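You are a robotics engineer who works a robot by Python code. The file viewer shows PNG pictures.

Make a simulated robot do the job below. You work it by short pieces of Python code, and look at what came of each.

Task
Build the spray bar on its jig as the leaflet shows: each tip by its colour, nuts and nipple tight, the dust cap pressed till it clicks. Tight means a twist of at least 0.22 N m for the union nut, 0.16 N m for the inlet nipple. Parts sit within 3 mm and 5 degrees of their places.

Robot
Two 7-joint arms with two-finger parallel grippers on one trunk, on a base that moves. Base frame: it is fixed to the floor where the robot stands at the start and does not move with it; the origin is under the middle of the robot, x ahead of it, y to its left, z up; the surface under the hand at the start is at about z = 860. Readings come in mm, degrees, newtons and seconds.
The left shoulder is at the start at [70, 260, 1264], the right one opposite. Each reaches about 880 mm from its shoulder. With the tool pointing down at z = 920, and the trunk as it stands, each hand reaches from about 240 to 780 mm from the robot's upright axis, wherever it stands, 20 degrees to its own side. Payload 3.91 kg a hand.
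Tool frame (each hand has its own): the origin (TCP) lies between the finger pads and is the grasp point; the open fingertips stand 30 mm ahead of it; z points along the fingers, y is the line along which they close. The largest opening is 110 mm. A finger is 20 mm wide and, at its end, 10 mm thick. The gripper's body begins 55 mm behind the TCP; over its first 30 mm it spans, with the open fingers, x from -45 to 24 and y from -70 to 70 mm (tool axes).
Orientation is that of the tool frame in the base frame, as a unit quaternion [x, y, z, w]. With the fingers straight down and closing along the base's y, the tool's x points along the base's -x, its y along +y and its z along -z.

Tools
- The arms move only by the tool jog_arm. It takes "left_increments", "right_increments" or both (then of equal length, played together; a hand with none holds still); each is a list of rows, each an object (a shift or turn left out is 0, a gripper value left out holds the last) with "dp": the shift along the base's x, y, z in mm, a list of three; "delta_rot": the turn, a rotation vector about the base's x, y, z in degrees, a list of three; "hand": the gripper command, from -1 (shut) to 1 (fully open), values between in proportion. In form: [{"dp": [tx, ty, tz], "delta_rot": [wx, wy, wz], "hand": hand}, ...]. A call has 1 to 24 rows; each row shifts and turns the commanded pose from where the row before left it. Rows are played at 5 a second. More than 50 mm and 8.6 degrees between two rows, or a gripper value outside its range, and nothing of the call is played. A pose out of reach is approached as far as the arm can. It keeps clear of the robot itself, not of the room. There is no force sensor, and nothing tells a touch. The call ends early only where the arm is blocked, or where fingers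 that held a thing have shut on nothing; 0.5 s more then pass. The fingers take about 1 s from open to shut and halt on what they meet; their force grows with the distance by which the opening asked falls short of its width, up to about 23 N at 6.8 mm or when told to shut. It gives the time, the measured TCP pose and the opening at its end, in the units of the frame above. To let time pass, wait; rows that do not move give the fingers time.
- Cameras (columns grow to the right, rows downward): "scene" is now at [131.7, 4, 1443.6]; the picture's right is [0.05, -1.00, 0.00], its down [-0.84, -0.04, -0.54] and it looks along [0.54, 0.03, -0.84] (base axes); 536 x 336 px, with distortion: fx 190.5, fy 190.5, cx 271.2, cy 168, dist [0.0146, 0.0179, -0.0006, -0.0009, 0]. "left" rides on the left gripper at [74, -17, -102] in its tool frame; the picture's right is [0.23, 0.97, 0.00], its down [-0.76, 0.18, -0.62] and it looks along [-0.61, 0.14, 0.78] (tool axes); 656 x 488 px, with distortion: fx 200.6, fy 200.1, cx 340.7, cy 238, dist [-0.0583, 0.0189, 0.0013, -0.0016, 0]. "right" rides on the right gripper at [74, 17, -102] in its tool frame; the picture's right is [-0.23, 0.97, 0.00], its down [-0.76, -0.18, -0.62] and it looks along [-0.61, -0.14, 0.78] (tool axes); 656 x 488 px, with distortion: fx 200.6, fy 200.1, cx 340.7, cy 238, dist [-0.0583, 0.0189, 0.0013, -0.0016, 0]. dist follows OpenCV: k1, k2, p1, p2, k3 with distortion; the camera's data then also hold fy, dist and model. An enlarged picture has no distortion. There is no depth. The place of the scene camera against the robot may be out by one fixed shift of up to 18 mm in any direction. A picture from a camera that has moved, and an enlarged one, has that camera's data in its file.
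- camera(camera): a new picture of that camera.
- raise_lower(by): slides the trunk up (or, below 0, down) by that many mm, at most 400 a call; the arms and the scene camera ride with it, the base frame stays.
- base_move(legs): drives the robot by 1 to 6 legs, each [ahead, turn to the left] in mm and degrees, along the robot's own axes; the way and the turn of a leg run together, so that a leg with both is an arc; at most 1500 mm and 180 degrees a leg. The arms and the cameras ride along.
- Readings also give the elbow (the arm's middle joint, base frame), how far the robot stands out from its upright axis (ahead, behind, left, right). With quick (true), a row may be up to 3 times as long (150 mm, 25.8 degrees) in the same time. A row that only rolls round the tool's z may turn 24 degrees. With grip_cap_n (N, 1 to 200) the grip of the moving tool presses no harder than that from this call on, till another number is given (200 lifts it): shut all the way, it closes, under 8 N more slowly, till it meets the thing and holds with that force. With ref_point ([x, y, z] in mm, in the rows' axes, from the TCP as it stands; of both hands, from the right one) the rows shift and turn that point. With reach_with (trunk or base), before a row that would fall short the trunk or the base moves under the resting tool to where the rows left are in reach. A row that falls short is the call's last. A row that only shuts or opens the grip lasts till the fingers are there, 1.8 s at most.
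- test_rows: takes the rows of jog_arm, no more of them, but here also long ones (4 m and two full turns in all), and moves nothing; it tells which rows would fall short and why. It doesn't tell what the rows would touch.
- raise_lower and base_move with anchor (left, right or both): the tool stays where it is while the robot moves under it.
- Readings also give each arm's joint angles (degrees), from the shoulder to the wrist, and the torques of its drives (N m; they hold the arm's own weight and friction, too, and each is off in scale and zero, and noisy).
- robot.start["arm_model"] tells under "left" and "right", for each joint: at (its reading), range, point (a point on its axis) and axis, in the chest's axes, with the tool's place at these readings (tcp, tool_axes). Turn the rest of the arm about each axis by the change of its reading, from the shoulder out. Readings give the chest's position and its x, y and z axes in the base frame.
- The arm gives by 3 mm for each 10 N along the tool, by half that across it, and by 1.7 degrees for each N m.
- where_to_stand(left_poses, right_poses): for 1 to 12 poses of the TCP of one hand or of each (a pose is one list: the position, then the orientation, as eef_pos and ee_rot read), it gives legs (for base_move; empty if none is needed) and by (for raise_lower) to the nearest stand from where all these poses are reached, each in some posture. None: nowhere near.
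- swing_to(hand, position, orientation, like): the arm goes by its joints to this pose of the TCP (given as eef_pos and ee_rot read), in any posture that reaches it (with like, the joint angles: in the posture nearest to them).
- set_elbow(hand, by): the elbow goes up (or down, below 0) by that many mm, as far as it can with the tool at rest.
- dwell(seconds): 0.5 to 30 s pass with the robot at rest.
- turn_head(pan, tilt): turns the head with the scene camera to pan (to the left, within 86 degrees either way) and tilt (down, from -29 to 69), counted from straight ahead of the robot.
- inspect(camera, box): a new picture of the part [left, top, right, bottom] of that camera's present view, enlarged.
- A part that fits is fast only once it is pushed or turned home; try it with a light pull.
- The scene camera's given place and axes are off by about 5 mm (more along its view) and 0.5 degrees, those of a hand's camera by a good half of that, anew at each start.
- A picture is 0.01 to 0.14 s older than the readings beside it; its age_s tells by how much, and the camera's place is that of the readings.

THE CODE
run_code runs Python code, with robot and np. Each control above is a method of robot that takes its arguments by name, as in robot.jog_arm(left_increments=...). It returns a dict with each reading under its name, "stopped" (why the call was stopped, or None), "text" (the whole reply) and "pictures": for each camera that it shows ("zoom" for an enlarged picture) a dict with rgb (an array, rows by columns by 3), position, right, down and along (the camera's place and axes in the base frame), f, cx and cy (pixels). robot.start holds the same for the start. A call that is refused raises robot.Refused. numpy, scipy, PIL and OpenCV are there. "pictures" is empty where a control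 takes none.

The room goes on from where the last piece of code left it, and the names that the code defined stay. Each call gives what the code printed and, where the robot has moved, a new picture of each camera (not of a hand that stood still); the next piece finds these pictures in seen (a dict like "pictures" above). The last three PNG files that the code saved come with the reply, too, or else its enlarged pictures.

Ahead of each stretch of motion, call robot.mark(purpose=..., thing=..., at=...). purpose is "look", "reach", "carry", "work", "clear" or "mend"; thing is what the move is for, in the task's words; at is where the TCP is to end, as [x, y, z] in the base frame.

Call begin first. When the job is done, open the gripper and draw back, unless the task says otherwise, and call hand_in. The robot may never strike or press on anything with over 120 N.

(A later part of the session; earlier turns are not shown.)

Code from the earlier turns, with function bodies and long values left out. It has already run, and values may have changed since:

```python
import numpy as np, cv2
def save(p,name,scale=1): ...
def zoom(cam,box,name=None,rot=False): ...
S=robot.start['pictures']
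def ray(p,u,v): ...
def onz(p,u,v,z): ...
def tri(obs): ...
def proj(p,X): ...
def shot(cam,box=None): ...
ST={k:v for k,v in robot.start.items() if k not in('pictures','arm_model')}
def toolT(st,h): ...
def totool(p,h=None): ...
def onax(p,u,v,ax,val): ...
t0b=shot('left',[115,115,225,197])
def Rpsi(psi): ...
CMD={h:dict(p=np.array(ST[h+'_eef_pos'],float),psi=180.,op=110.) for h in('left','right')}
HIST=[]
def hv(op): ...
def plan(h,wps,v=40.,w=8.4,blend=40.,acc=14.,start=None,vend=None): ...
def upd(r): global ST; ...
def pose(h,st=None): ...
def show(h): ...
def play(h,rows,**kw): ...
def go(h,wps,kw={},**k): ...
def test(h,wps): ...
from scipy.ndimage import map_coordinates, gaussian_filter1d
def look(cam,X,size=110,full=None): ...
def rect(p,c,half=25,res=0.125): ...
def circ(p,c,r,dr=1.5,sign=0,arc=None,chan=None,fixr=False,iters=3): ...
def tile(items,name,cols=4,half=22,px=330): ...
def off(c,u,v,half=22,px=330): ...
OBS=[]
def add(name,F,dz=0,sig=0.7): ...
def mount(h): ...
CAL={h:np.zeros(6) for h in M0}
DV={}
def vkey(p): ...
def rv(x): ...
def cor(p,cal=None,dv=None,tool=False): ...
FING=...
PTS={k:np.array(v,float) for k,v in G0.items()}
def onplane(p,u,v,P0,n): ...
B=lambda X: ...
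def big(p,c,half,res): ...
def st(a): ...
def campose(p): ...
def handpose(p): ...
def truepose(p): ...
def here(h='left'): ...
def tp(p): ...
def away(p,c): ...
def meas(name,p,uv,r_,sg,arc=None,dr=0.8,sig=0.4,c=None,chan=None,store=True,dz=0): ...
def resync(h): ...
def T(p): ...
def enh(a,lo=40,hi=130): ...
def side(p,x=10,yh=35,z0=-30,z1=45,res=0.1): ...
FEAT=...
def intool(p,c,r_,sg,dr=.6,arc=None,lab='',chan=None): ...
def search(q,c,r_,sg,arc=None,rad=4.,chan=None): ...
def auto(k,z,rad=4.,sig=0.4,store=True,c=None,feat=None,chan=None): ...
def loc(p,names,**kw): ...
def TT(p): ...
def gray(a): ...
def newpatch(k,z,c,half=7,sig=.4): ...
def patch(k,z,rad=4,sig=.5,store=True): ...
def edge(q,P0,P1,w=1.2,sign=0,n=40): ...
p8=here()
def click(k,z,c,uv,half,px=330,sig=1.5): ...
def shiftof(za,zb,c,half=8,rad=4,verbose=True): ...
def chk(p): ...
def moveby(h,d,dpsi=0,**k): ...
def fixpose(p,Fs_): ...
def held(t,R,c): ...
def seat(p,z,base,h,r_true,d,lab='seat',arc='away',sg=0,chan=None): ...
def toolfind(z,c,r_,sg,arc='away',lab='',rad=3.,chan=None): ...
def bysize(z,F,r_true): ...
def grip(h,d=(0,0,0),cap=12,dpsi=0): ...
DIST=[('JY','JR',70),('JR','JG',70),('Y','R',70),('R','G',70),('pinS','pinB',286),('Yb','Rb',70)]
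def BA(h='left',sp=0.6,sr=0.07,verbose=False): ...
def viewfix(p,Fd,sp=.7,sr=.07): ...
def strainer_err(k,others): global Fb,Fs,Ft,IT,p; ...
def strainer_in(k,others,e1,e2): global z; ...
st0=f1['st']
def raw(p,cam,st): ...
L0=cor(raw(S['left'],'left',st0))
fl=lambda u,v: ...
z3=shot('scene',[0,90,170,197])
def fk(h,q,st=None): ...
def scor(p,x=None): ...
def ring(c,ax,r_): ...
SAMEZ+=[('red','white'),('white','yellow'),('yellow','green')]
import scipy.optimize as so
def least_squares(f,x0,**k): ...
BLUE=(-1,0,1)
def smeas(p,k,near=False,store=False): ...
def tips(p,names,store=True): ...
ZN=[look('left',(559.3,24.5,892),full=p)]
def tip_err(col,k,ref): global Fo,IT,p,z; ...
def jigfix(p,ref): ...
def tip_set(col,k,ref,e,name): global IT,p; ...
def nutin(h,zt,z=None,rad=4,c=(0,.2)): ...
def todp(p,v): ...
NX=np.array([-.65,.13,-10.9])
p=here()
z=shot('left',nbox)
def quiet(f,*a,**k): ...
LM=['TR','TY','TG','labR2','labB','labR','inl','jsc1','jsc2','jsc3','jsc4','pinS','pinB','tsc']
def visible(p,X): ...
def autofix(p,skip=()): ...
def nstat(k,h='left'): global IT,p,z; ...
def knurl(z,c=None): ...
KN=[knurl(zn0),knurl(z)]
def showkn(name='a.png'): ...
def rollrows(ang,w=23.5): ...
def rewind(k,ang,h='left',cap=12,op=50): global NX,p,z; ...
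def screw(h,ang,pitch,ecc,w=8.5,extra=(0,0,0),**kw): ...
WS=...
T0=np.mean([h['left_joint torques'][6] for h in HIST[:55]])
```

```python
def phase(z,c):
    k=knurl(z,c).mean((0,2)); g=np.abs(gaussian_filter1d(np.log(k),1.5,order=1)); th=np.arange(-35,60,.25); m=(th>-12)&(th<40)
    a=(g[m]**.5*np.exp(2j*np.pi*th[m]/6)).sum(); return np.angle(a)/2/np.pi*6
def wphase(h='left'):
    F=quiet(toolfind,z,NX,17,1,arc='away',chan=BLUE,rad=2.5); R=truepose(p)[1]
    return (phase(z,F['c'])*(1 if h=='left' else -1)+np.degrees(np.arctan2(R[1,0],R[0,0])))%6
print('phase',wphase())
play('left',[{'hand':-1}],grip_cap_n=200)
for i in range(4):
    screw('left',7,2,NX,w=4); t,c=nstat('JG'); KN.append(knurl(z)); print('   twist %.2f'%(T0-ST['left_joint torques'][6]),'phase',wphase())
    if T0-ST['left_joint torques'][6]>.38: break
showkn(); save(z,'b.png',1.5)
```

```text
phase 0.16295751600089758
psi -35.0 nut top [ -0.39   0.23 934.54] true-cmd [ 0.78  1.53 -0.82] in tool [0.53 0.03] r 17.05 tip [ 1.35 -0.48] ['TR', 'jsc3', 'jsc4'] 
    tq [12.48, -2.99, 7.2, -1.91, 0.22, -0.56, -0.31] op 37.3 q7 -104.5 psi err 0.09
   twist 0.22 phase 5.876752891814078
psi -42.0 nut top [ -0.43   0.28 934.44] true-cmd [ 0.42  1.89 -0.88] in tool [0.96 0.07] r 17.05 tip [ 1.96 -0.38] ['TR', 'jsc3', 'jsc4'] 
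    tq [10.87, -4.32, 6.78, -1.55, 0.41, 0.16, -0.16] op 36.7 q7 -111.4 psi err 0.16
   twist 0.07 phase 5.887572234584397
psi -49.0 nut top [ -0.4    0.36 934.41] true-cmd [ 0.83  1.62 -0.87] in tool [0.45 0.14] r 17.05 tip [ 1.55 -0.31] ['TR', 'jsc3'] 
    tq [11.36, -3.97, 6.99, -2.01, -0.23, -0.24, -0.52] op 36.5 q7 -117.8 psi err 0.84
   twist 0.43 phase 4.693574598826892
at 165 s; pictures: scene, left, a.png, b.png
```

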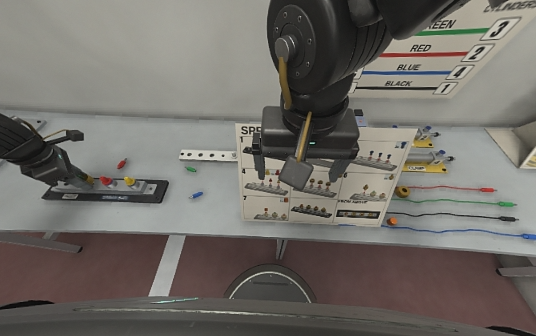

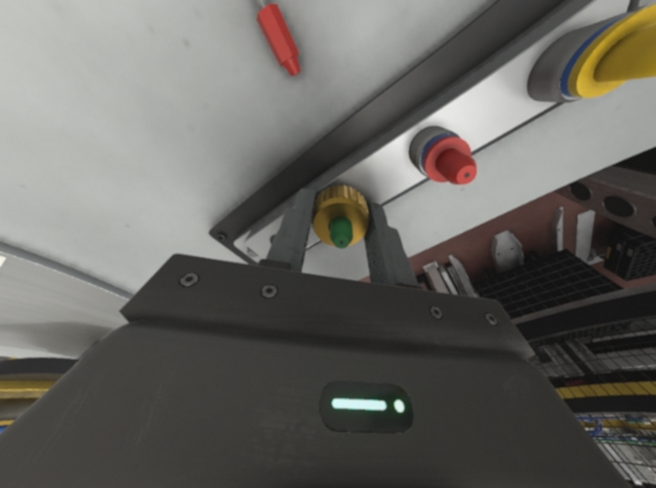

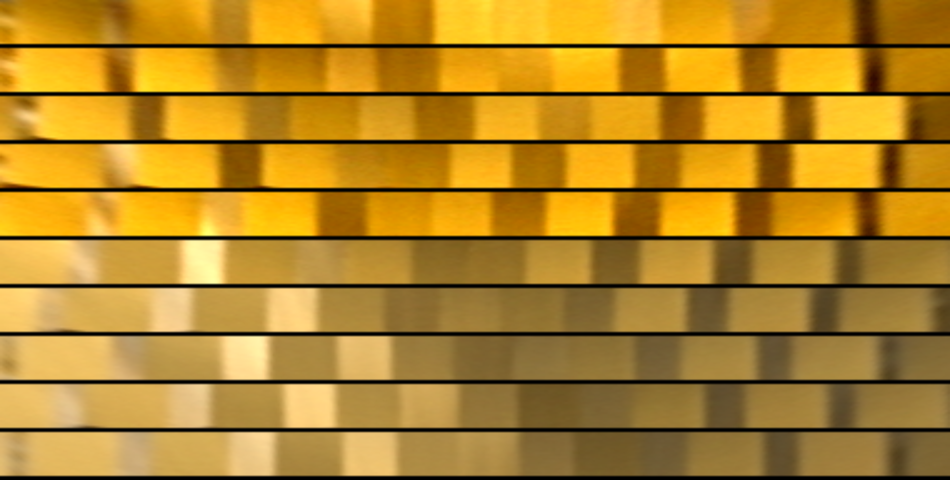

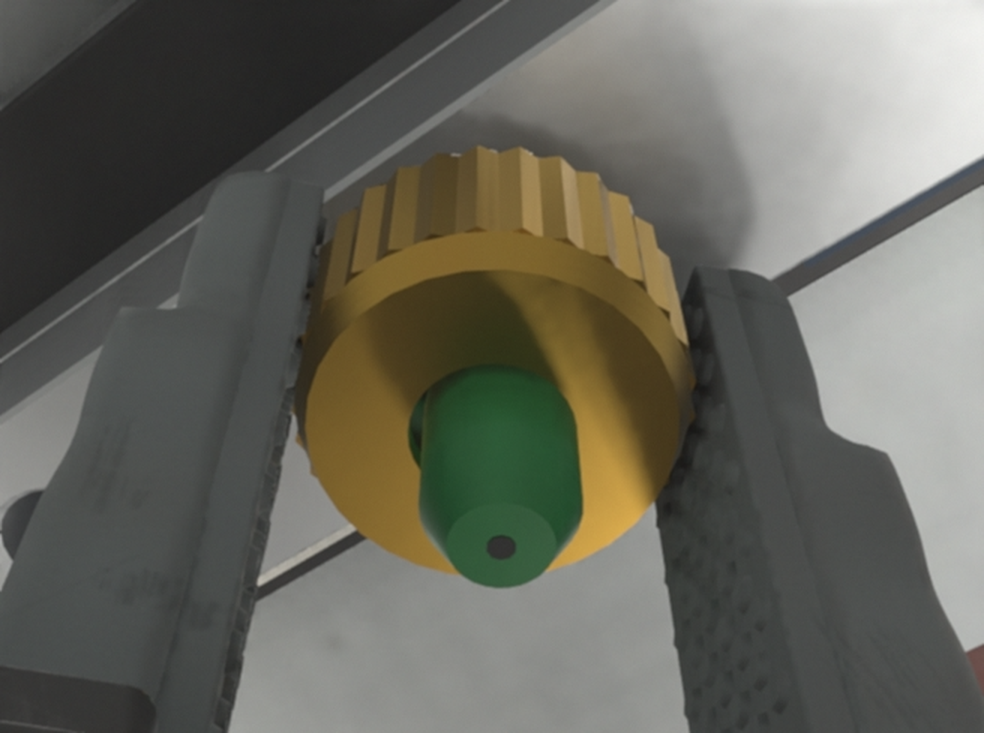

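```python
print('floor things',[onz(cor(p8),u,v,0)[:2] for u,v in[(480,262),(478,208),(425,283),(560,370),(545,190)]])
def play2(rl,rr,**kw):
    n=max(len(rl),len(rr)); rl=rl+[{}]*(n-len(rl)); rr=rr+[{}]*(n-len(rr))
    for i in range(0,n,24):
        r=robot.jog_arm(left_increments=rl[i:i+24],right_increments=rr[i:i+24],**kw)
        for h,ch in(('left',rl[i:i+24]),('right',rr[i:i+24])):
            for x in ch:
                CMD[h]['p']=CMD[h]['p']+np.array(x.get('dp',[0,0,0]));CMD[h]['psi']+=x.get('delta_rot',[0,0,0])[2]
                if 'hand' in x: CMD[h]['op']=(x['hand']+1)*55
        upd(r)
        if r.get('stopped'): raise RuntimeError('stopped')
    show('left');show('right'); return r
# right camera: pictures of known landmarks and its fingers, from where it stands
pr0=shot('right'); RV0={k:look('right',PTS[k],full=pr0) for k in('pinS','tsc')}; RV0['cap']=look('right',(338,-358,880),full=pr0)
g1=shot('right',[205,190,315,272]);g2=shot('right',[370,160,480,242])
save(np.hstack([g1['rgb'],g2['rgb']]),'a.png')
robot.mark(purpose='clear',thing='union nut',at=[400,480,1100])
play('left',[{'hand':hv(52)}])
robot.mark(purpose='reach',thing='union nut',at=[435,-422,895])
rl,_=plan('left',[(None,None,1030,None,None),(400,480,1100,None,None)],blend=35,acc=10)
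rr,_=plan('right',[(425,-428,1192,None,60),(433,-428,1060,None,56)],blend=35,acc=10)
r=play2(rl,rr); pr1=here('right')
```

```text
floor things [array([-839.94, 1263.65]), array([-523.96,  858.84]), array([-539.24, 1576.76]), array([-3635.66,  3049.59]), array([-840.65,  660.37])]
left t=168.6 pos [ 401.6  486.2 1096.1] psi -49.29 tilt [-0.21  0.1 ] open 52.5 | cmd [ 400.  480. 1100.] -49.00 
   q [139.5, 67.5, -135.1, 116.8, -84.2, 16.1, -96.2] tq [11.43, -9.56, 7.0, -3.5, 0.14, -0.3, -0.09] elbow [196.2, 602.7, 1372.8] chest [-0.1, 0.0, 1262.8]
right t=168.6 pos [ 370.  -242.7 1192.8] psi 179.66 tilt [-0.11 -0.11] open 79.8 | cmd [ 433. -428. 1060.] 180.00 
   q [127.3, 40.3, -92.9, 136.5, -83.6, 35.1, -172.2] tq [15.85, -4.53, 4.55, -3.45, 0.15, 0.14, -0.02] elbow [315.7, -481.7, 1447.9] chest [-0.1, 0.0, 1262.8]
hand [ 370.7  -242.45 1192.14] psi 179.60 tilt [-0.08 -0.11] cam-cmd [-61.61 185.81 131.48] reading-cmd [-63.  185.3 132.8]
at 169 s; pictures: scene, right, left, a.png
```

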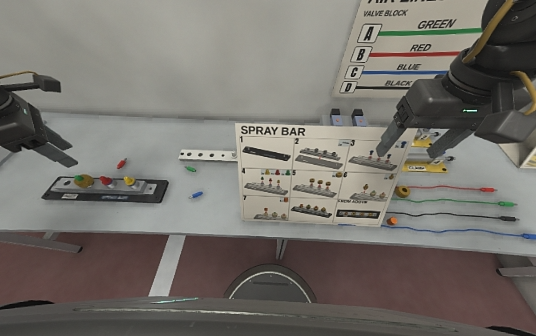

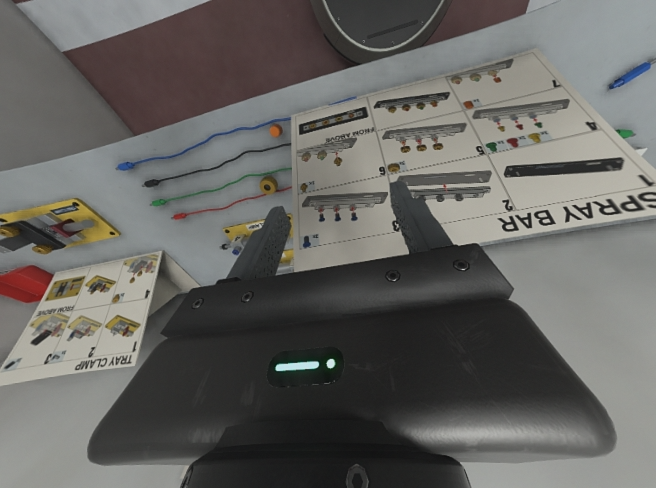

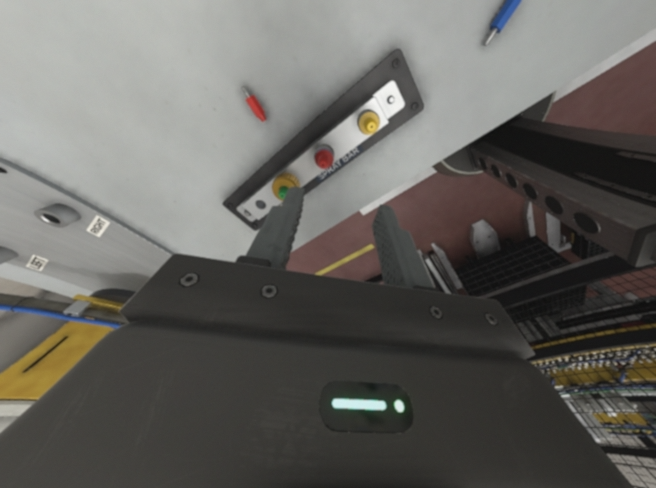

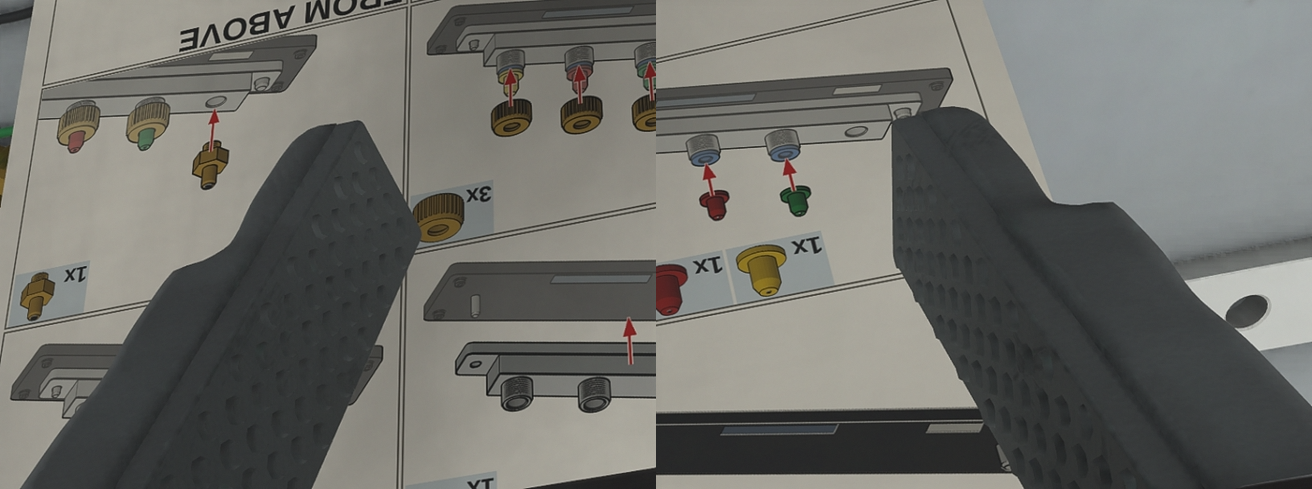

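```python
print(ST['text'])
save(shot('scene',[228,115,424,235]),'a.png',1.8)
RV1={'cap':look('right',(338,-358,880),full=pr1),'nut2':look('right',(435,-422,883),full=pr1)}
g3=shot('right',[235,190,345,272]);g4=shot('right',[345,160,455,242])
save(np.hstack([g3['rgb'],g4['rgb']]),'b.png')
print(len(rl),len(rr),np.cumsum([r['dp'] for r in rl],0)[-3:],np.cumsum([r['dp'] for r in rr],0)[4:9]+[313.7,-42.9,1189.4])
pl=shot('left'); save(shot('left',[400,60,656,400]),'c.png',1.5)
```

```text
t: 168.6
left_eef_pos: [401.6, 486.2, 1096.1]
left_ee_rot: [0.909, -0.417, -0.002, 0.0]
left_opening: 52.5
left_joint angles: [139.5, 67.5, -135.1, 116.8, -84.2, 16.1, -96.2]
left_joint torques: [11.43, -9.56, 7.0, -3.5, 0.14, -0.3, -0.09]
left_elbow: [196.2, 602.7, 1372.8]
right_eef_pos: [370.0, -242.7, 1192.8]
right_ee_rot: [0.003, 1.0, -0.001, -0.001]
right_opening: 79.8
right_joint angles: [127.3, 40.3, -92.9, 136.5, -83.6, 35.1, -172.2]
right_joint torques: [15.85, -4.53, 4.55, -3.45, 0.15, 0.14, -0.02]
right_elbow: [315.7, -481.7, 1447.9]
right hand out of reach, approached as far as the arm can: row 8 (row 8: joint 5, 7 at its end (1 is at the shoulder); short by 29.0 mm and 0.0 degrees)
left joints allow a turn about the tool's z of: [70.0, -260.0]
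right joints allow a turn about the tool's z of: [340.0, 0.0]
trunk travel left (down, up): [-774.0, 166.0]
robot x, y, heading: [-0.8, -0.9, -0.1]
stands out: [489.0, 284.0, 681.0, 548.0]
chest position: [-0.1, 0.0, 1262.8]
chest axes: [[1.0, 0.0, -0.0004], [0.0, 1.0, 0.0002], [0.0004, -0.0002, 1.0]]
head pan, tilt: [2.7, 57.1]
9 17 [[ -6.45 -77.8  146.06]
 [ -7.52 -90.71 155.47]
 [ -7.96 -96.02 159.34]] [[ 348.18 -162.21 1190.21]
 [ 358.96 -199.49 1190.46]
 [ 369.73 -236.77 1190.71]
 [ 380.51 -274.06 1190.96]
 [ 391.28 -311.34 1191.21]]
at 169 s; pictures: a.png, b.png, c.png
```

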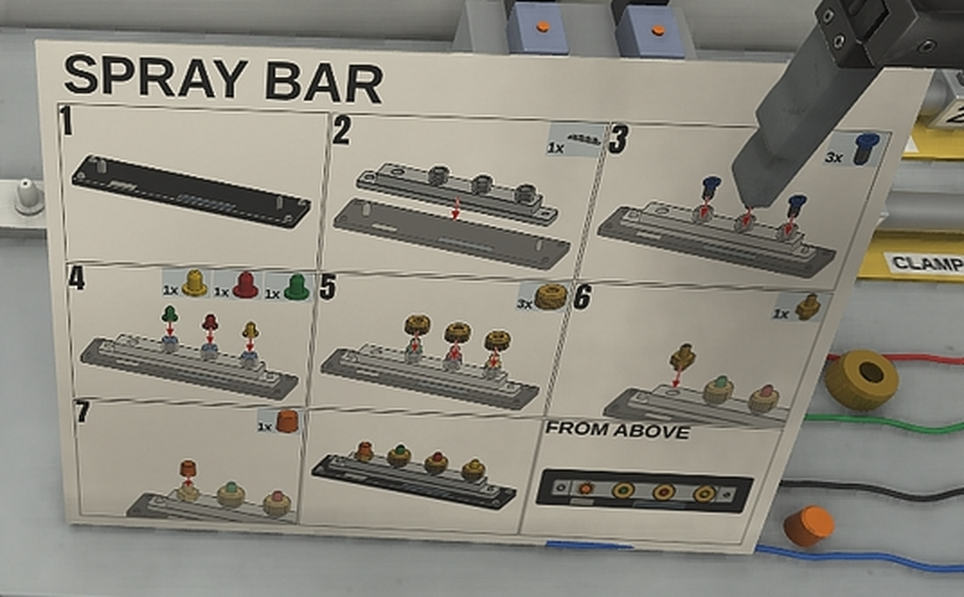

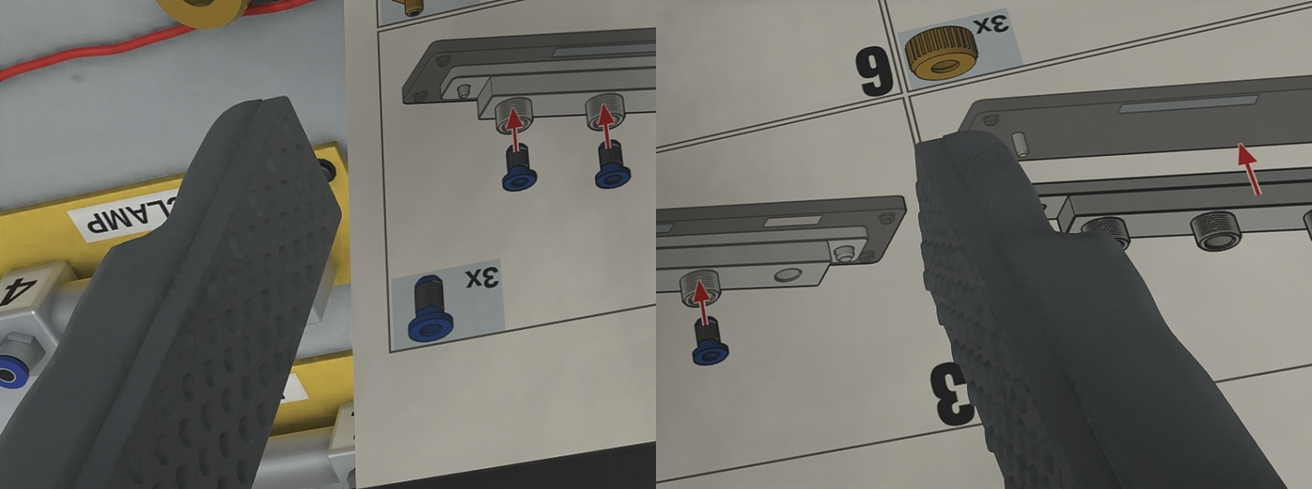

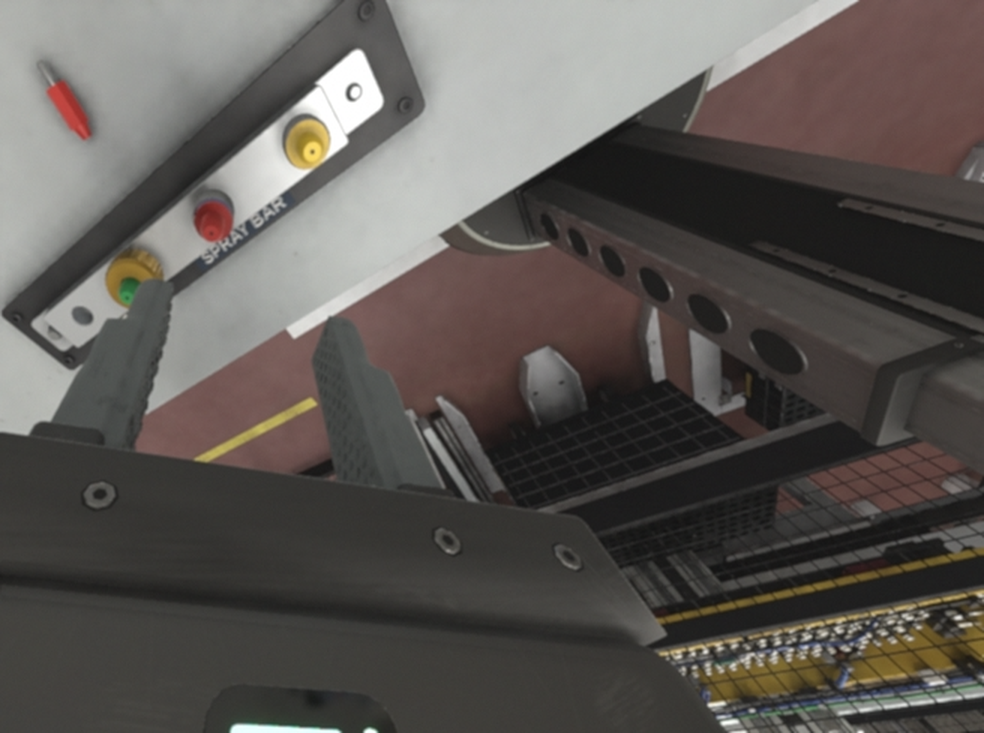

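```python
_upd=upd
def upd(r):
    _upd(r)
    if 'out of reach' in r['text'] or 'short by' in r['text']:
        print([l for l in r['text'].split('\n') if 'reach' in l or 'short' in l]); raise RuntimeError('fell short')
CMD['right'].update(p=np.array([380.51,-274.06,1190.96]),op=80.); CMD['left']['p']=np.array([400.44,485.31,1096.13])
test('right',[(425,-425,1180,265),(435,-422,1000,340),(435,-422,895,360)])
r=go('right',[(420,-415,1188,250,60),(430,-428,1130,275,56)],blend=30,acc=14)
pr2=here('right')
```

```text
right hand would fall short: row 1, 2, 3 (row 1: joint 5, 7 at its end (1 is at the shoulder); short by 158.0 mm and 84.0 degrees; another posture of the arm reaches the last pose; with reach_with the robot looks for a place from which the rows are in reach)
['right hand out of reach, approached as far as the arm can: row 1 (row 1: joint 5, 7 at its end (1 is at the shoulder); short by 5.0 mm and 2.0 degrees)']
Traceback (most recent call last):
  File "code82", line 9, in <module>
    r=go('right',[(420,-415,1188,250,60),(430,-428,1130,275,56)],blend=30,acc=14)
  File "code13", line 65, in go
    rows,e=plan(h,wps,**k); r=play(h,rows,**kw); show(h); return r
                              ~~~~^^^^^^^^^^^^^
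  File "code13", line 61, in play
    upd(r)
    ~~~^^^
  File "code82", line 6, in upd
    print([l for l in r['text'].split('\n') if 'reach' in l or 'short' in l]); raise RuntimeError('fell short')
                                                                               ^^^^^^^^^^^^^^^^^^^^^^^^^^^^^^^^
RuntimeError: fell short
at 169 s; pictures: scene
```

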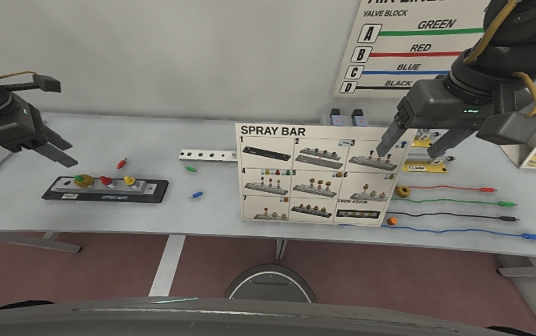

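```python
def test(h,wps):
    c=CMD[h];a=np.r_[c['p'],c['psi']];rows=[]
    for wp in wps:
        b=np.array([a[i] if wp[i] is None else wp[i] for i in range(4)],float);d=b-a;n=int(abs(d[3])//120)+1
        for i in range(n): rows.append({'dp':list(map(float,d[:3]/n)),'delta_rot':[0,0,float(d[3]/n)]})
        a=b
    s=robot.test_rows(**{h+'_increments':rows})['text']; print(s); return s.startswith('every row')
resync('right'); show('right')
W=[(420,-415,1185,80,60),(425,-428,1110,5,56)]
assert test('right',W+[(435,-422,895,0)])
r=go('right',W,blend=30,acc=14,w=8.5)
pr2=here('right')
```

```text
right t=169.1 pos [ 369.7 -243.2 1192.9] psi -179.77 tilt [ 0.34 -0.11] open 79.8 | cmd [ 369.7 -243.2 1192.9] 180.23 
   q [127.4, 40.5, -92.8, 136.9, -83.6, 34.7, -172.5] tq [15.97, -4.33, 4.59, -3.41, 0.16, 0.14, -0.03] elbow [317.2, -480.6, 1448.8] chest [-0.4, 0.2, 1262.8]
every row is in reach
right t=174.7 pos [ 427.3 -428.7 1109.1] psi 5.04 tilt [-0.23  0.1 ] open 56.0 | cmd [ 425. -428. 1110.] 5.00 
   q [136.8, 58.1, -133.5, 118.8, -77.5, 19.3, -41.3] tq [15.19, -10.21, 5.61, -2.23, 0.1, 0.02, -0.09] elbow [235.3, -569.8, 1410.4] chest [0.1, -0.4, 1263.9]
hand [ 426.6  -429.33 1109.15] psi 4.98 tilt [-0.26  0.12] cam-cmd [ 0.91 -1.97 -0.8 ] reading-cmd [ 2.3 -0.7 -0.9]
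at 175 s; pictures: scene, right
```

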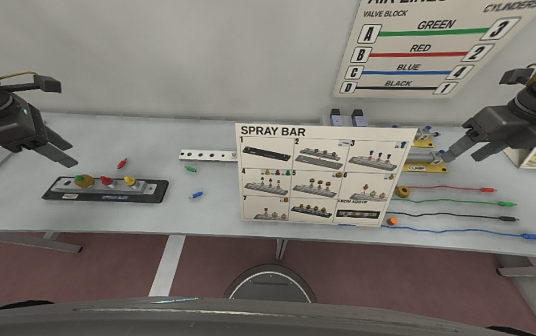

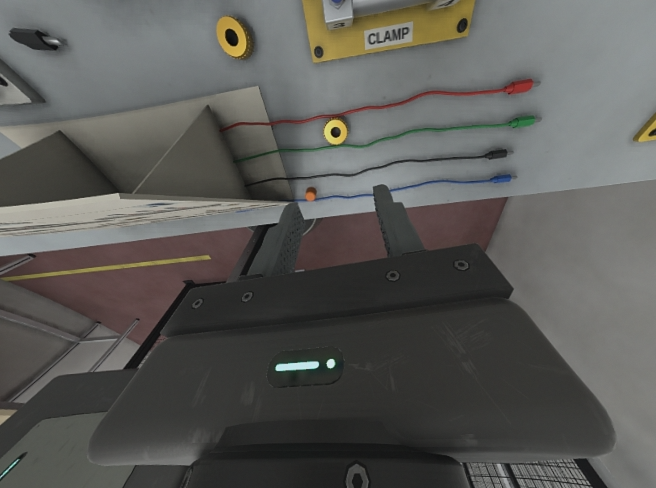

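```python
q=cor(pr2); PTS['nut3']=onz(q,232,38,883.6);PTS['nut2']=onz(q,336,132,883.6);PTS['cap']=onz(q,311,196,881.5)
for k in('nut2','nut3'): FEAT[k]=(7.7,1,None)
print([PTS[k] for k in('nut2','nut3','cap')]); print('plate',onz(q,312,62,868),onz(q,471,35,868),'cyl block',onz(q,325,20,905),onz(q,350,18,905),'stand corner',onz(q,259,86,863))
RV2={k:look('right',PTS[k],full=pr2) for k in('nut2','nut3','cap')}
PTS['csc1']=onz(q,319,51,874);PTS['csc2']=onz(q,463,25,874); RV2['csc1']=look('right',PTS['csc1'],full=pr2);RV2['csc2']=look('right',PTS['csc2'],full=pr2);FEAT['csc1']=FEAT['csc2']=(2.3,1,None)
g5=shot('right',[255,160,425,286])
IT=[]; auto('nut2',RV2['nut2']);auto('nut3',RV2['nut3']);auto('nut2',RV1['nut2'],rad=9)
for V in(RV2,RV1,RV0): IT.append(('cap',cor(V['cap']),PTS['cap'],[]))
auto('csc1',RV2['csc1']);auto('csc2',RV2['csc2'])
IT.append(('tsc',cor(RV0['tsc']),PTS['tsc'],[]));IT.append(('pinS',cor(RV0['pinS']),PTS['pinS'],[]))
tile(IT,'a.png',4,px=250); save(g5,'b.png',1.5); save(shot('right',[180,0,400,164]),'c.png',1.5)
```

```text
[array([ 443.7 , -424.48,  883.6 ]), array([ 563.8, -318.3,  883.6]), array([ 344.79, -363.17,  881.5 ])]
plate [ 529.66 -405.86  868.  ] [ 528.33 -607.19  868.  ] cyl block [ 558.59 -431.22  905.  ] [ 556.35 -457.86  905.  ] stand corner [ 515.48 -325.4   863.  ]
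nut2 [ 443.49 -423.73  883.6 ] d [-0.22  0.75] r 7.60 inl 1.00
nut3 [ 564.22 -317.85  883.6 ] d [0.42 0.45] r 7.62 inl 1.00
nut2 [ 438.14 -425.34  883.6 ] d [-5.57 -0.86] r 7.60 inl 1.00
csc1 [ 538.   -416.67  874.  ] d [-0.47  0.94] r 2.27 inl 0.97
csc2 [ 537.8  -593.09  874.  ] d [-0.04 -0.6 ] r 2.26 inl 1.00
at 175 s; pictures: a.png, b.png, c.png
```

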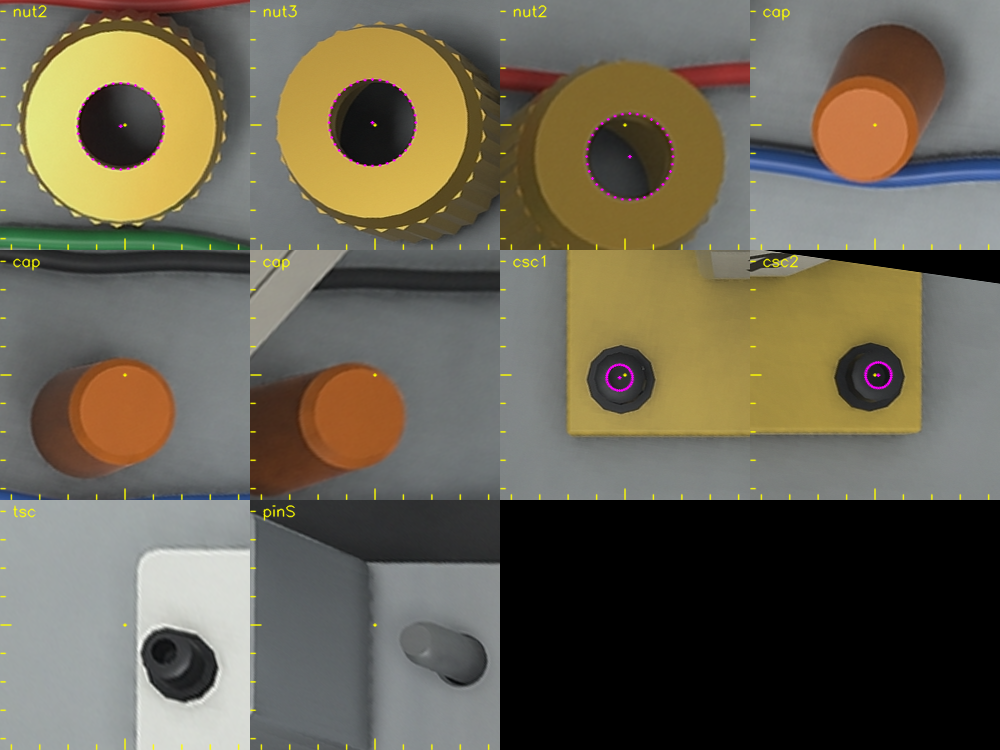

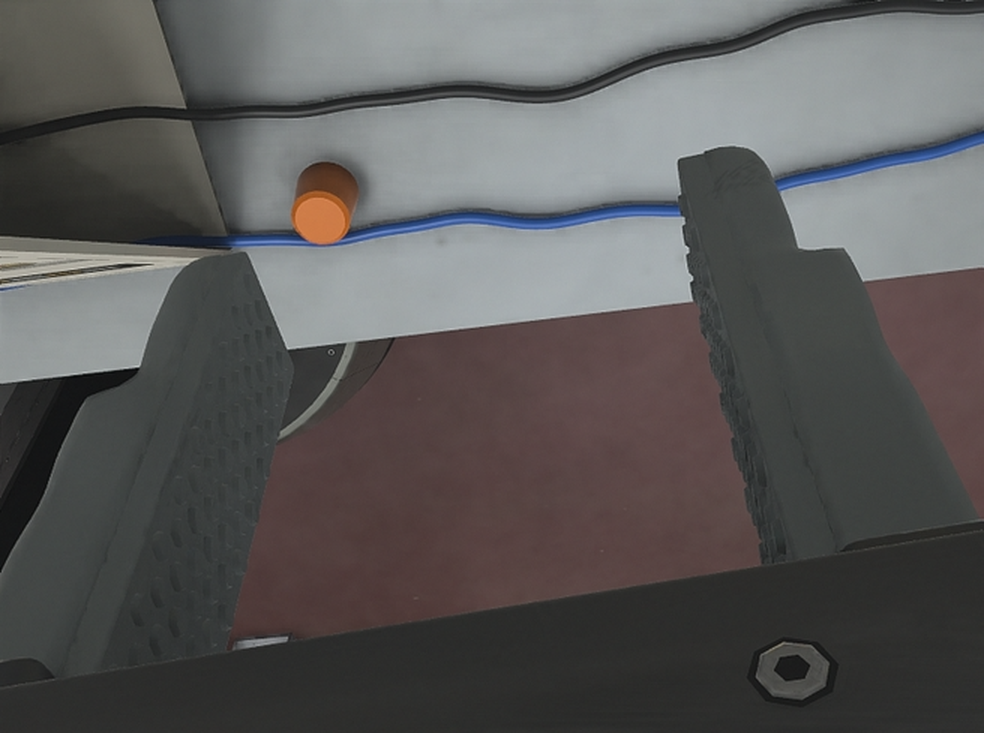

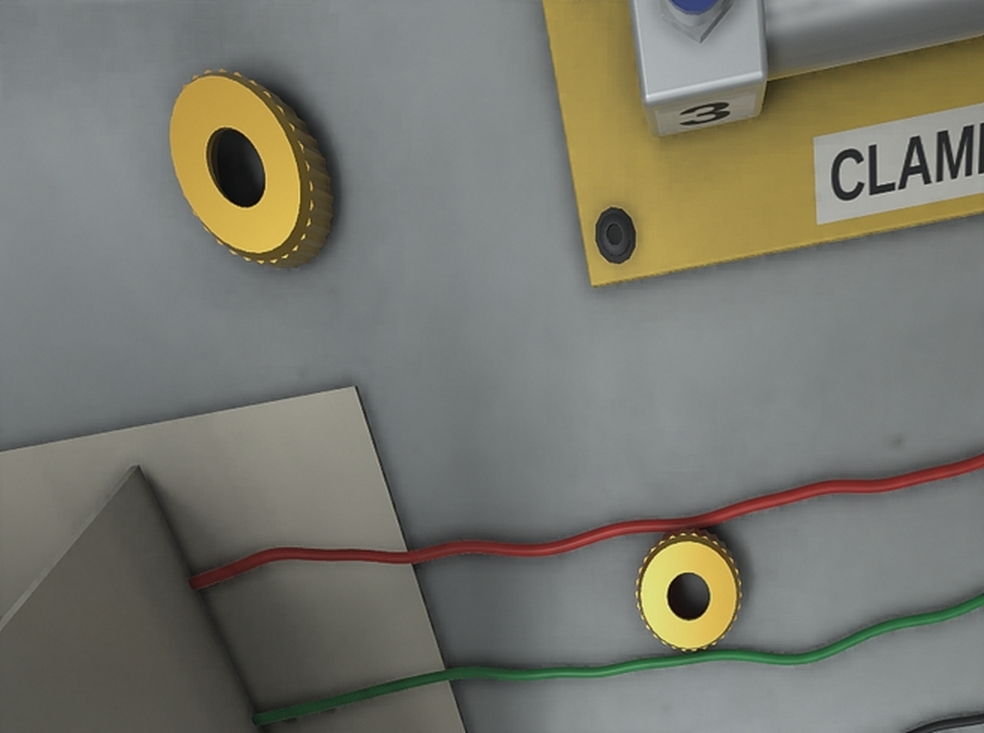

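```python
PRIOR={'left':{},'right':{}}
FST={'left':[9.8,29.6,56.2,33.6],'right':[9.8,29.6,56.2,41,29]}
def BA(h='left',sp=0.6,sr=0.07,verbose=False):
    O=[o for o in OBS if o['p']['cam']==h]
    names=sorted({o['name'] for o in O}); views=list(dict.fromkeys(vkey(o['p']) for o in O))
    for o in O:
        if o['name'] not in PTS: PTS[o['name']]=np.array(o['c'],float)
    x0=np.r_[CAL[h],np.concatenate([DV.get(v,np.zeros(6)) for v in views]),np.concatenate([PTS[n] for n in names]),FST[h]]
    iv={v:6+6*i for i,v in enumerate(views)}; ip={n:6+6*len(views)+3*i for i,n in enumerate(names)}; i_f=6+6*len(views)+3*len(names)
    rep={vkey(o['p']):o['p'] for o in O}; ok=[vkey(o['p']) for o in O]; cache={}
    def cam(v,a,b):
        key=(v,a.tobytes(),b.tobytes())
        if key not in cache:
            if len(cache)>5000: cache.clear()
            cache[key]=cor(rep[v],a,b)
        return cache[key]
    def f(x):
        res=[]; cams={v:cam(v,x[:6],x[iv[v]:iv[v]+6]) for v in views}
        for o,v in zip(O,ok):
            c=cams[v];X=x[ip[o['name']]:ip[o['name']]+3]+[0,0,o['dz']]-c['position'];p=o['p'];z=X@c['along']
            res+=[(X@c['right']/z*p['f']+p['cx']-o['uv'][0])/o['sig'],(X@c['down']/z*p['f']+p['cy']-o['uv'][1])/o['sig']]
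        for p,u,v,sx,sy,k in FING[h]:
            res+=list((proj(cor(p,x[:6],tool=True),[sx*x[i_f],sy*x[i_f+2+k],x[i_f+1]])[0]-[u,v])/2.)
        res+=[(x[i_f]-9.8)/.2,(x[i_f+1]-29.6)/.3,(x[i_f+2]-56.2)/.2]
        res+=list(x[:3]/2.5)+list(x[3:6]/.3)
        for v in views: res+=list(x[iv[v]:iv[v]+3]/sp)+list(x[iv[v]+3:iv[v]+6]/sr)
        for a,b in SAMEZ:
            if a in ip and b in ip: res.append((x[ip[a]+2]-x[ip[b]+2])/.1)
        for a,b,d in DIST:
            if a in ip and b in ip: res.append((np.linalg.norm(x[ip[a]:ip[a]+2]-x[ip[b]:ip[b]+2])-d)/.05)
        for n in names:
            res.append((x[ip[n]+2]-x0[ip[n]+2])/50)
            if n in PRIOR[h]: res+=list((x[ip[n]:ip[n]+3]-PRIOR[h][n][0])/PRIOR[h][n][1])
        return np.array(res)
    s=so.least_squares(f,x0,loss='soft_l1',f_scale=2.,max_nfev=200); x=s.x; sd=np.sqrt(np.diag(np.linalg.pinv(s.jac.T@s.jac)))
    CAL[h]=x[:6].copy(); FST[h]=x[i_f:].copy()
    for v in views: DV[v]=x[iv[v]:iv[v]+6].copy()
    for n in names: PTS[n]=x[ip[n]:ip[n]+3].copy()
    print('cal',x[:6],'sd',sd[:6],'cost %.1f'%s.cost,'fing',x[i_f:])
    if verbose:
        rr=s.fun[:2*len(O)].reshape(-1,2)
        for v in views: print('  view',np.array(v[1:4]),DV[v])
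        for n in names: print('  ',n,PTS[n],sd[ip[n]:ip[n]+3],np.array([np.hypot(*rr[i]) for i,o in enumerate(O) if o['name']==n]))
for k in LM: PRIOR['right'][k]=(PTS[k].copy(),np.full(3,.03))
for k in('nut2','nut3'): PRIOR['right'][k]=(np.r_[PTS[k][:2],883.66],np.array([50,50,.1]))
FING['right']=[(g1,362,119,1,-1,0),(g1,421,236,-1,-1,0),(g2,891-656,121,1,1,0),(g2,893-656,262,-1,1,0),(g3,290,95,1,-1,1),(g3,343,214,-1,-1,1),(g4,915-656,144,1,1,1),(g5,247/1.5,250/1.5,1,-1,2),(g5,295/1.5,367/1.5,-1,-1,2),(g5,677/1.5,158/1.5,1,1,2)]
IT=[]; FEAT['cap']=(8,0,None)
for V,uv in[(RV2,(863,133)),(RV1,(123,414)),(RV0,(355,416))]: auto('cap',V['cap'],c=off(PTS['cap'],*uv,px=250),rad=.6,feat=(7.9,-1,None),chan=(1,0,0),sig=.6)
auto('tsc',RV0['tsc'],c=off(PTS['tsc'],164,651,px=250),rad=1,sig=.6); auto('pinS',RV0['pinS'],c=off(PTS['pinS'],417,638,px=250),rad=1,sig=.7)
SAMEZ+=[('csc1','csc2')]
tile(IT,'a.png',5,half=14,px=200); BA('right',verbose=True); tp(pr2)
def ps(x,y,z,psi): return [float(x),float(y),float(z)]+[float(a) for a in Rpsi(psi).as_quat()]
print(robot.where_to_stand(right_poses=[ps(410,437,946,90),ps(410,507,946,90)])['text'])
print(robot.where_to_stand(right_poses=[ps(410,437,946,90),ps(410,507,946,90),ps(562,-318,895,-90)])['text'])
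print(robot.where_to_stand(right_poses=[ps(410,437,946,90),ps(410,507,946,90),ps(562,-318,895,-90),ps(410,642,950,90),ps(340,-361,895,-90)])['text'])
```

```text
cap [ 343.23 -361.    881.5 ] d [-0.07  0.15] r 7.92 inl 0.72
cap [ 338.52 -363.22  881.5 ] d [ 0.67 -0.31] r 7.94 inl 0.85
cap [ 337.95 -360.58  881.5 ] d [ 0.46 -0.84] r 7.98 inl 0.80
tsc [554.77 337.66 881.55] d [0.02 0.07] r 2.25 inl 0.97
pinS [406.54 390.97 893.56] d [-0.58 -0.16] r 2.68 inl 0.63
cal [ 0.51  3.24 -4.77  0.13 -0.19 -0.05] sd [0.37 0.27 0.49 0.07 0.09 0.07] cost 7.9 fing [ 9.84 29.5  56.15 40.94 28.91]
  view [ 501.6 -440.9 1210.8] [-0.44  0.2  -0.01  0.01  0.02 -0.01]
  view [ 297.6 -224.3 1293.5] [ 0.23  0.    0.23 -0.01 -0.02  0.02]
  view [ 240.9  -24.3 1292.4] [ 0.24 -0.06  0.39  0.01  0.02 -0.03]
   cap [ 340.29 -362.37  882.7 ] [0.48 0.51 0.56] [0.28 0.31 0.23]
   csc1 [ 537.58 -418.63  874.  ] [ 3.66  2.61 35.36] [0.]
   csc2 [ 537.46 -597.3   874.  ] [ 3.67 15.98 35.36] [0.]
   nut2 [ 441.71 -425.84  883.65] [0.51 0.54 0.1 ] [0.23 0.38]
   nut3 [ 564.18 -318.38  883.66] [0.55 0.65 0.1 ] [0.]
   pinS [409.5  398.6  893.56] [0.03 0.03 0.03] [1.02]
   tsc [559.41 344.55 881.55] [0.03 0.03 0.03] [1.03]
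true [ 426.16 -429.13 1109.14] psi 4.97 tilt [-0.28  0.13] true-cmd [ 1.16 -1.13 -0.86]
legs: [[0.0, -90.0], [-375.0, 0.0], [0.0, 90.0]]
by: 0.0
legs: [[0.0, 76.0], [309.2, 0.0], [0.0, -61.0]]
by: 0.0
legs: [[0.0, 76.0], [309.2, 0.0], [0.0, -46.0]]
by: 0.0
at 175 s; pictures: scene, a.png
```

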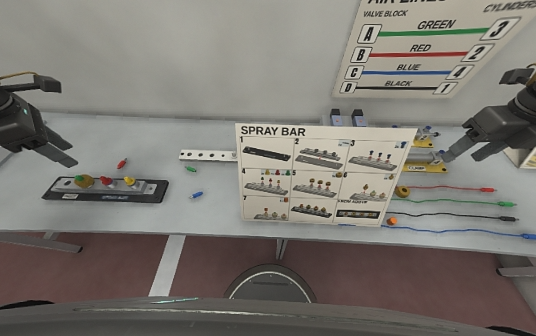

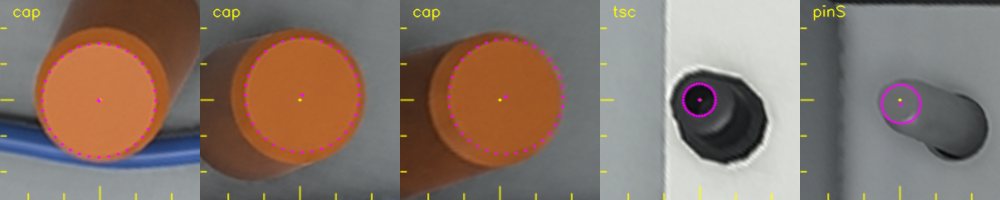

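```python
sc=shot('scene'); q=scor(sc); q0=scor(raw(S['scene'],'scene',st0))
print('valve tops',[onax(q,u,v,0,x) for u,v in[(336,119),(358,119),(335,110)] for x in(640,680,720)])
print('plate',onz(L0,50,162,862),onz(L0,88,210,868),'box foot',onz(L0,38,164,868),onz(L0,62,203,868)); yb=onz(L0,62,203,868)[1]
print('box top',onax(L0,18,225,1,yb),onax(L0,0,203,1,yb),'fitting',onax(L0,2,162,1,yb-40))
print('floor',[onz(q,u,v,0)[:2] for u,v in[(282,240),(279,259),(82,249),(498,272),(270,264),(224,298),(316,302)]])
save(shot('scene',[130,215,330,336]),'a.png',1.8)
IT=[]; PTS['nip']=np.array([559.3,24.5,906.]); FEAT['nip']=(3.6,1,None)
for zz in ZN+[t0b]: auto('nip',zz,rad=4)
tile(IT,'b.png',4,px=250); BA('left'); print(PTS['nip'])
save(shot('left',[0,130,260,400]),'c.png',1.5)
```

```text
valve tops [array([ 640.  , -202.68,  995.95]), array([ 680.  , -218.56,  959.66]), array([ 720.  , -234.44,  923.37]), array([ 640.  , -274.87,  998.15]), array([ 680.  , -296.55,  962.04]), array([ 720.  , -318.24,  925.94]), array([ 640.  , -188.86, 1033.38]), array([ 680.  , -203.63, 1000.11]), array([ 720.  , -218.4 ,  966.83])]
plate [ 623.7  -162.26  862.  ] [ 721.5  -149.74  868.  ] box foot [ 629.19 -175.55  868.  ] [ 713.52 -190.28  868.  ]
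box top [ 723.49 -190.28  936.16] [ 681.72 -190.28  929.65] fitting [ 641.81 -230.28  864.84]
floor [array([459.62, -68.41]), array([334.03, -49.04]), array([ 359.81, 1311.42]), array([  345.57, -1445.7 ]), array([300.85,  11.55]), array([102.78, 289.13]), array([ 105.88, -281.48])]
nip [558.91  25.21 906.  ] d [-0.39  0.71] r 3.63 inl 1.00
nip [558.92  24.62 906.  ] d [-0.38  0.12] r 3.65 inl 1.00
nip [558.46  23.69 906.  ] d [-0.84 -0.81] r 3.70 inl 1.00
nip [560.51  22.11 906.  ] d [ 1.21 -2.39] r 3.61 inl 1.00
cal [-2.11  0.81  3.03 -0.12  0.18  0.28] sd [0.19 0.16 0.43 0.04 0.04 0.04] cost 34.3 fing [ 9.77 29.56 56.18 33.55]
[559.02  24.38 908.44]
at 175 s; pictures: a.png, b.png, c.png
```

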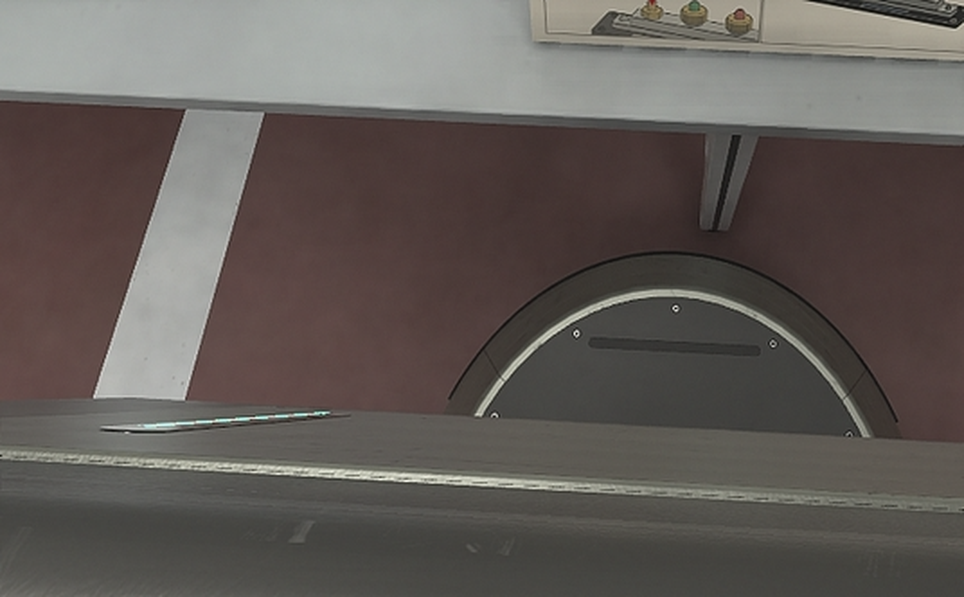

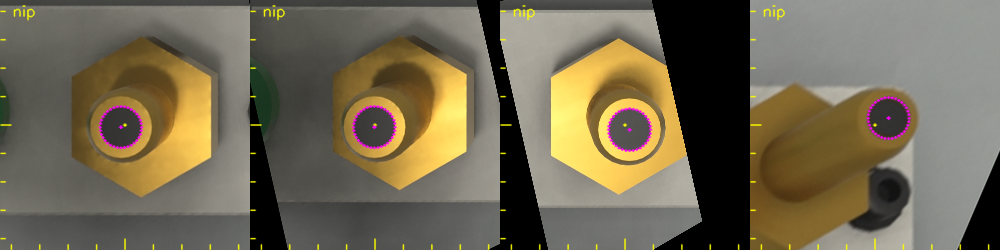

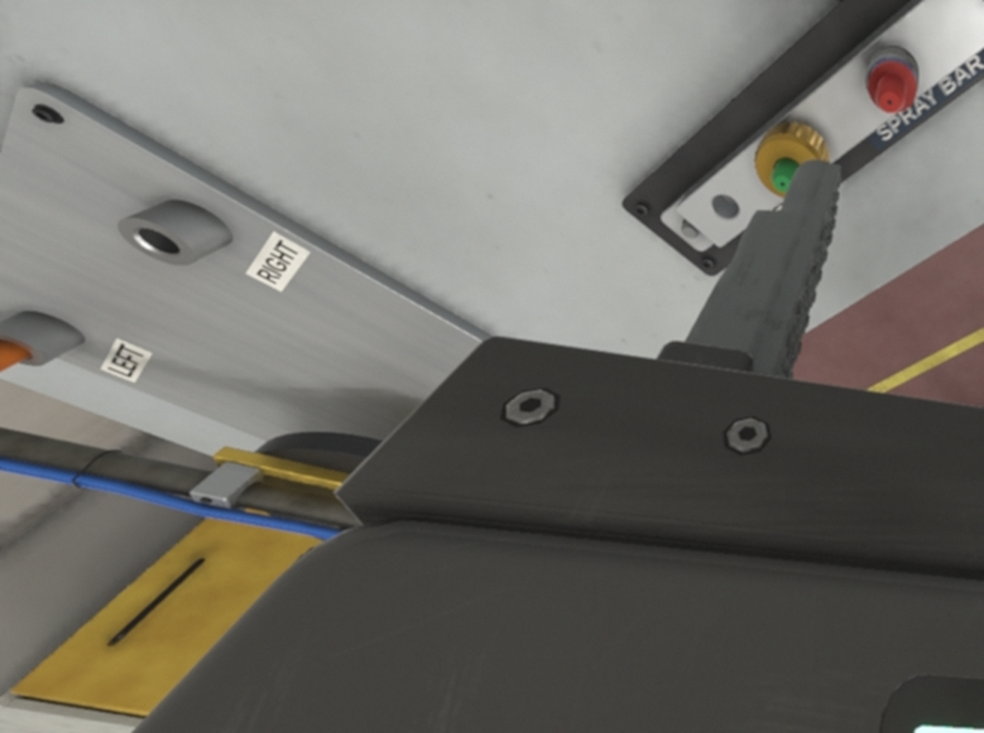

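```python
def boxlines(z,h,lo,hi,a,s,col):
    t,R=toolT(z['st'],h); q=scor(z)
    C=np.array([[x,y,zz] for x in(lo[0],hi[0]) for y in(lo[1],hi[1]) for zz in(lo[2],hi[2])]); uv=proj(q,C@R.T+t)*s
    for i in range(8):
        for j in range(i):
            if bin(i^j).count('1')==1: cv2.line(a,tuple(map(int,uv[i])),tuple(map(int,uv[j])),col,1,cv2.LINE_AA)
def bright(a): return np.clip(255*(a/255.)**.6,0,255).astype(np.uint8)
for zz,h,nm in[(shot('scene',[420,90,536,170]),'right','a.png'),(shot('scene',[0,70,150,170]),'left','b.png'),(z3,'left','c.png')]:
    a=bright(cv2.resize(zz['rgb'],None,fx=1.8,fy=1.8,interpolation=cv2.INTER_CUBIC)); boxlines(zz,h,(-45,-70,-85),(24,70,-55),a,1.8,(255,0,0)); boxlines(zz,h,(-22,-58,-108),(22,58,-58),a,1.8,(0,255,0)); save(a,nm)
```

```text
at 175 s; pictures: a.png, b.png, c.png
```

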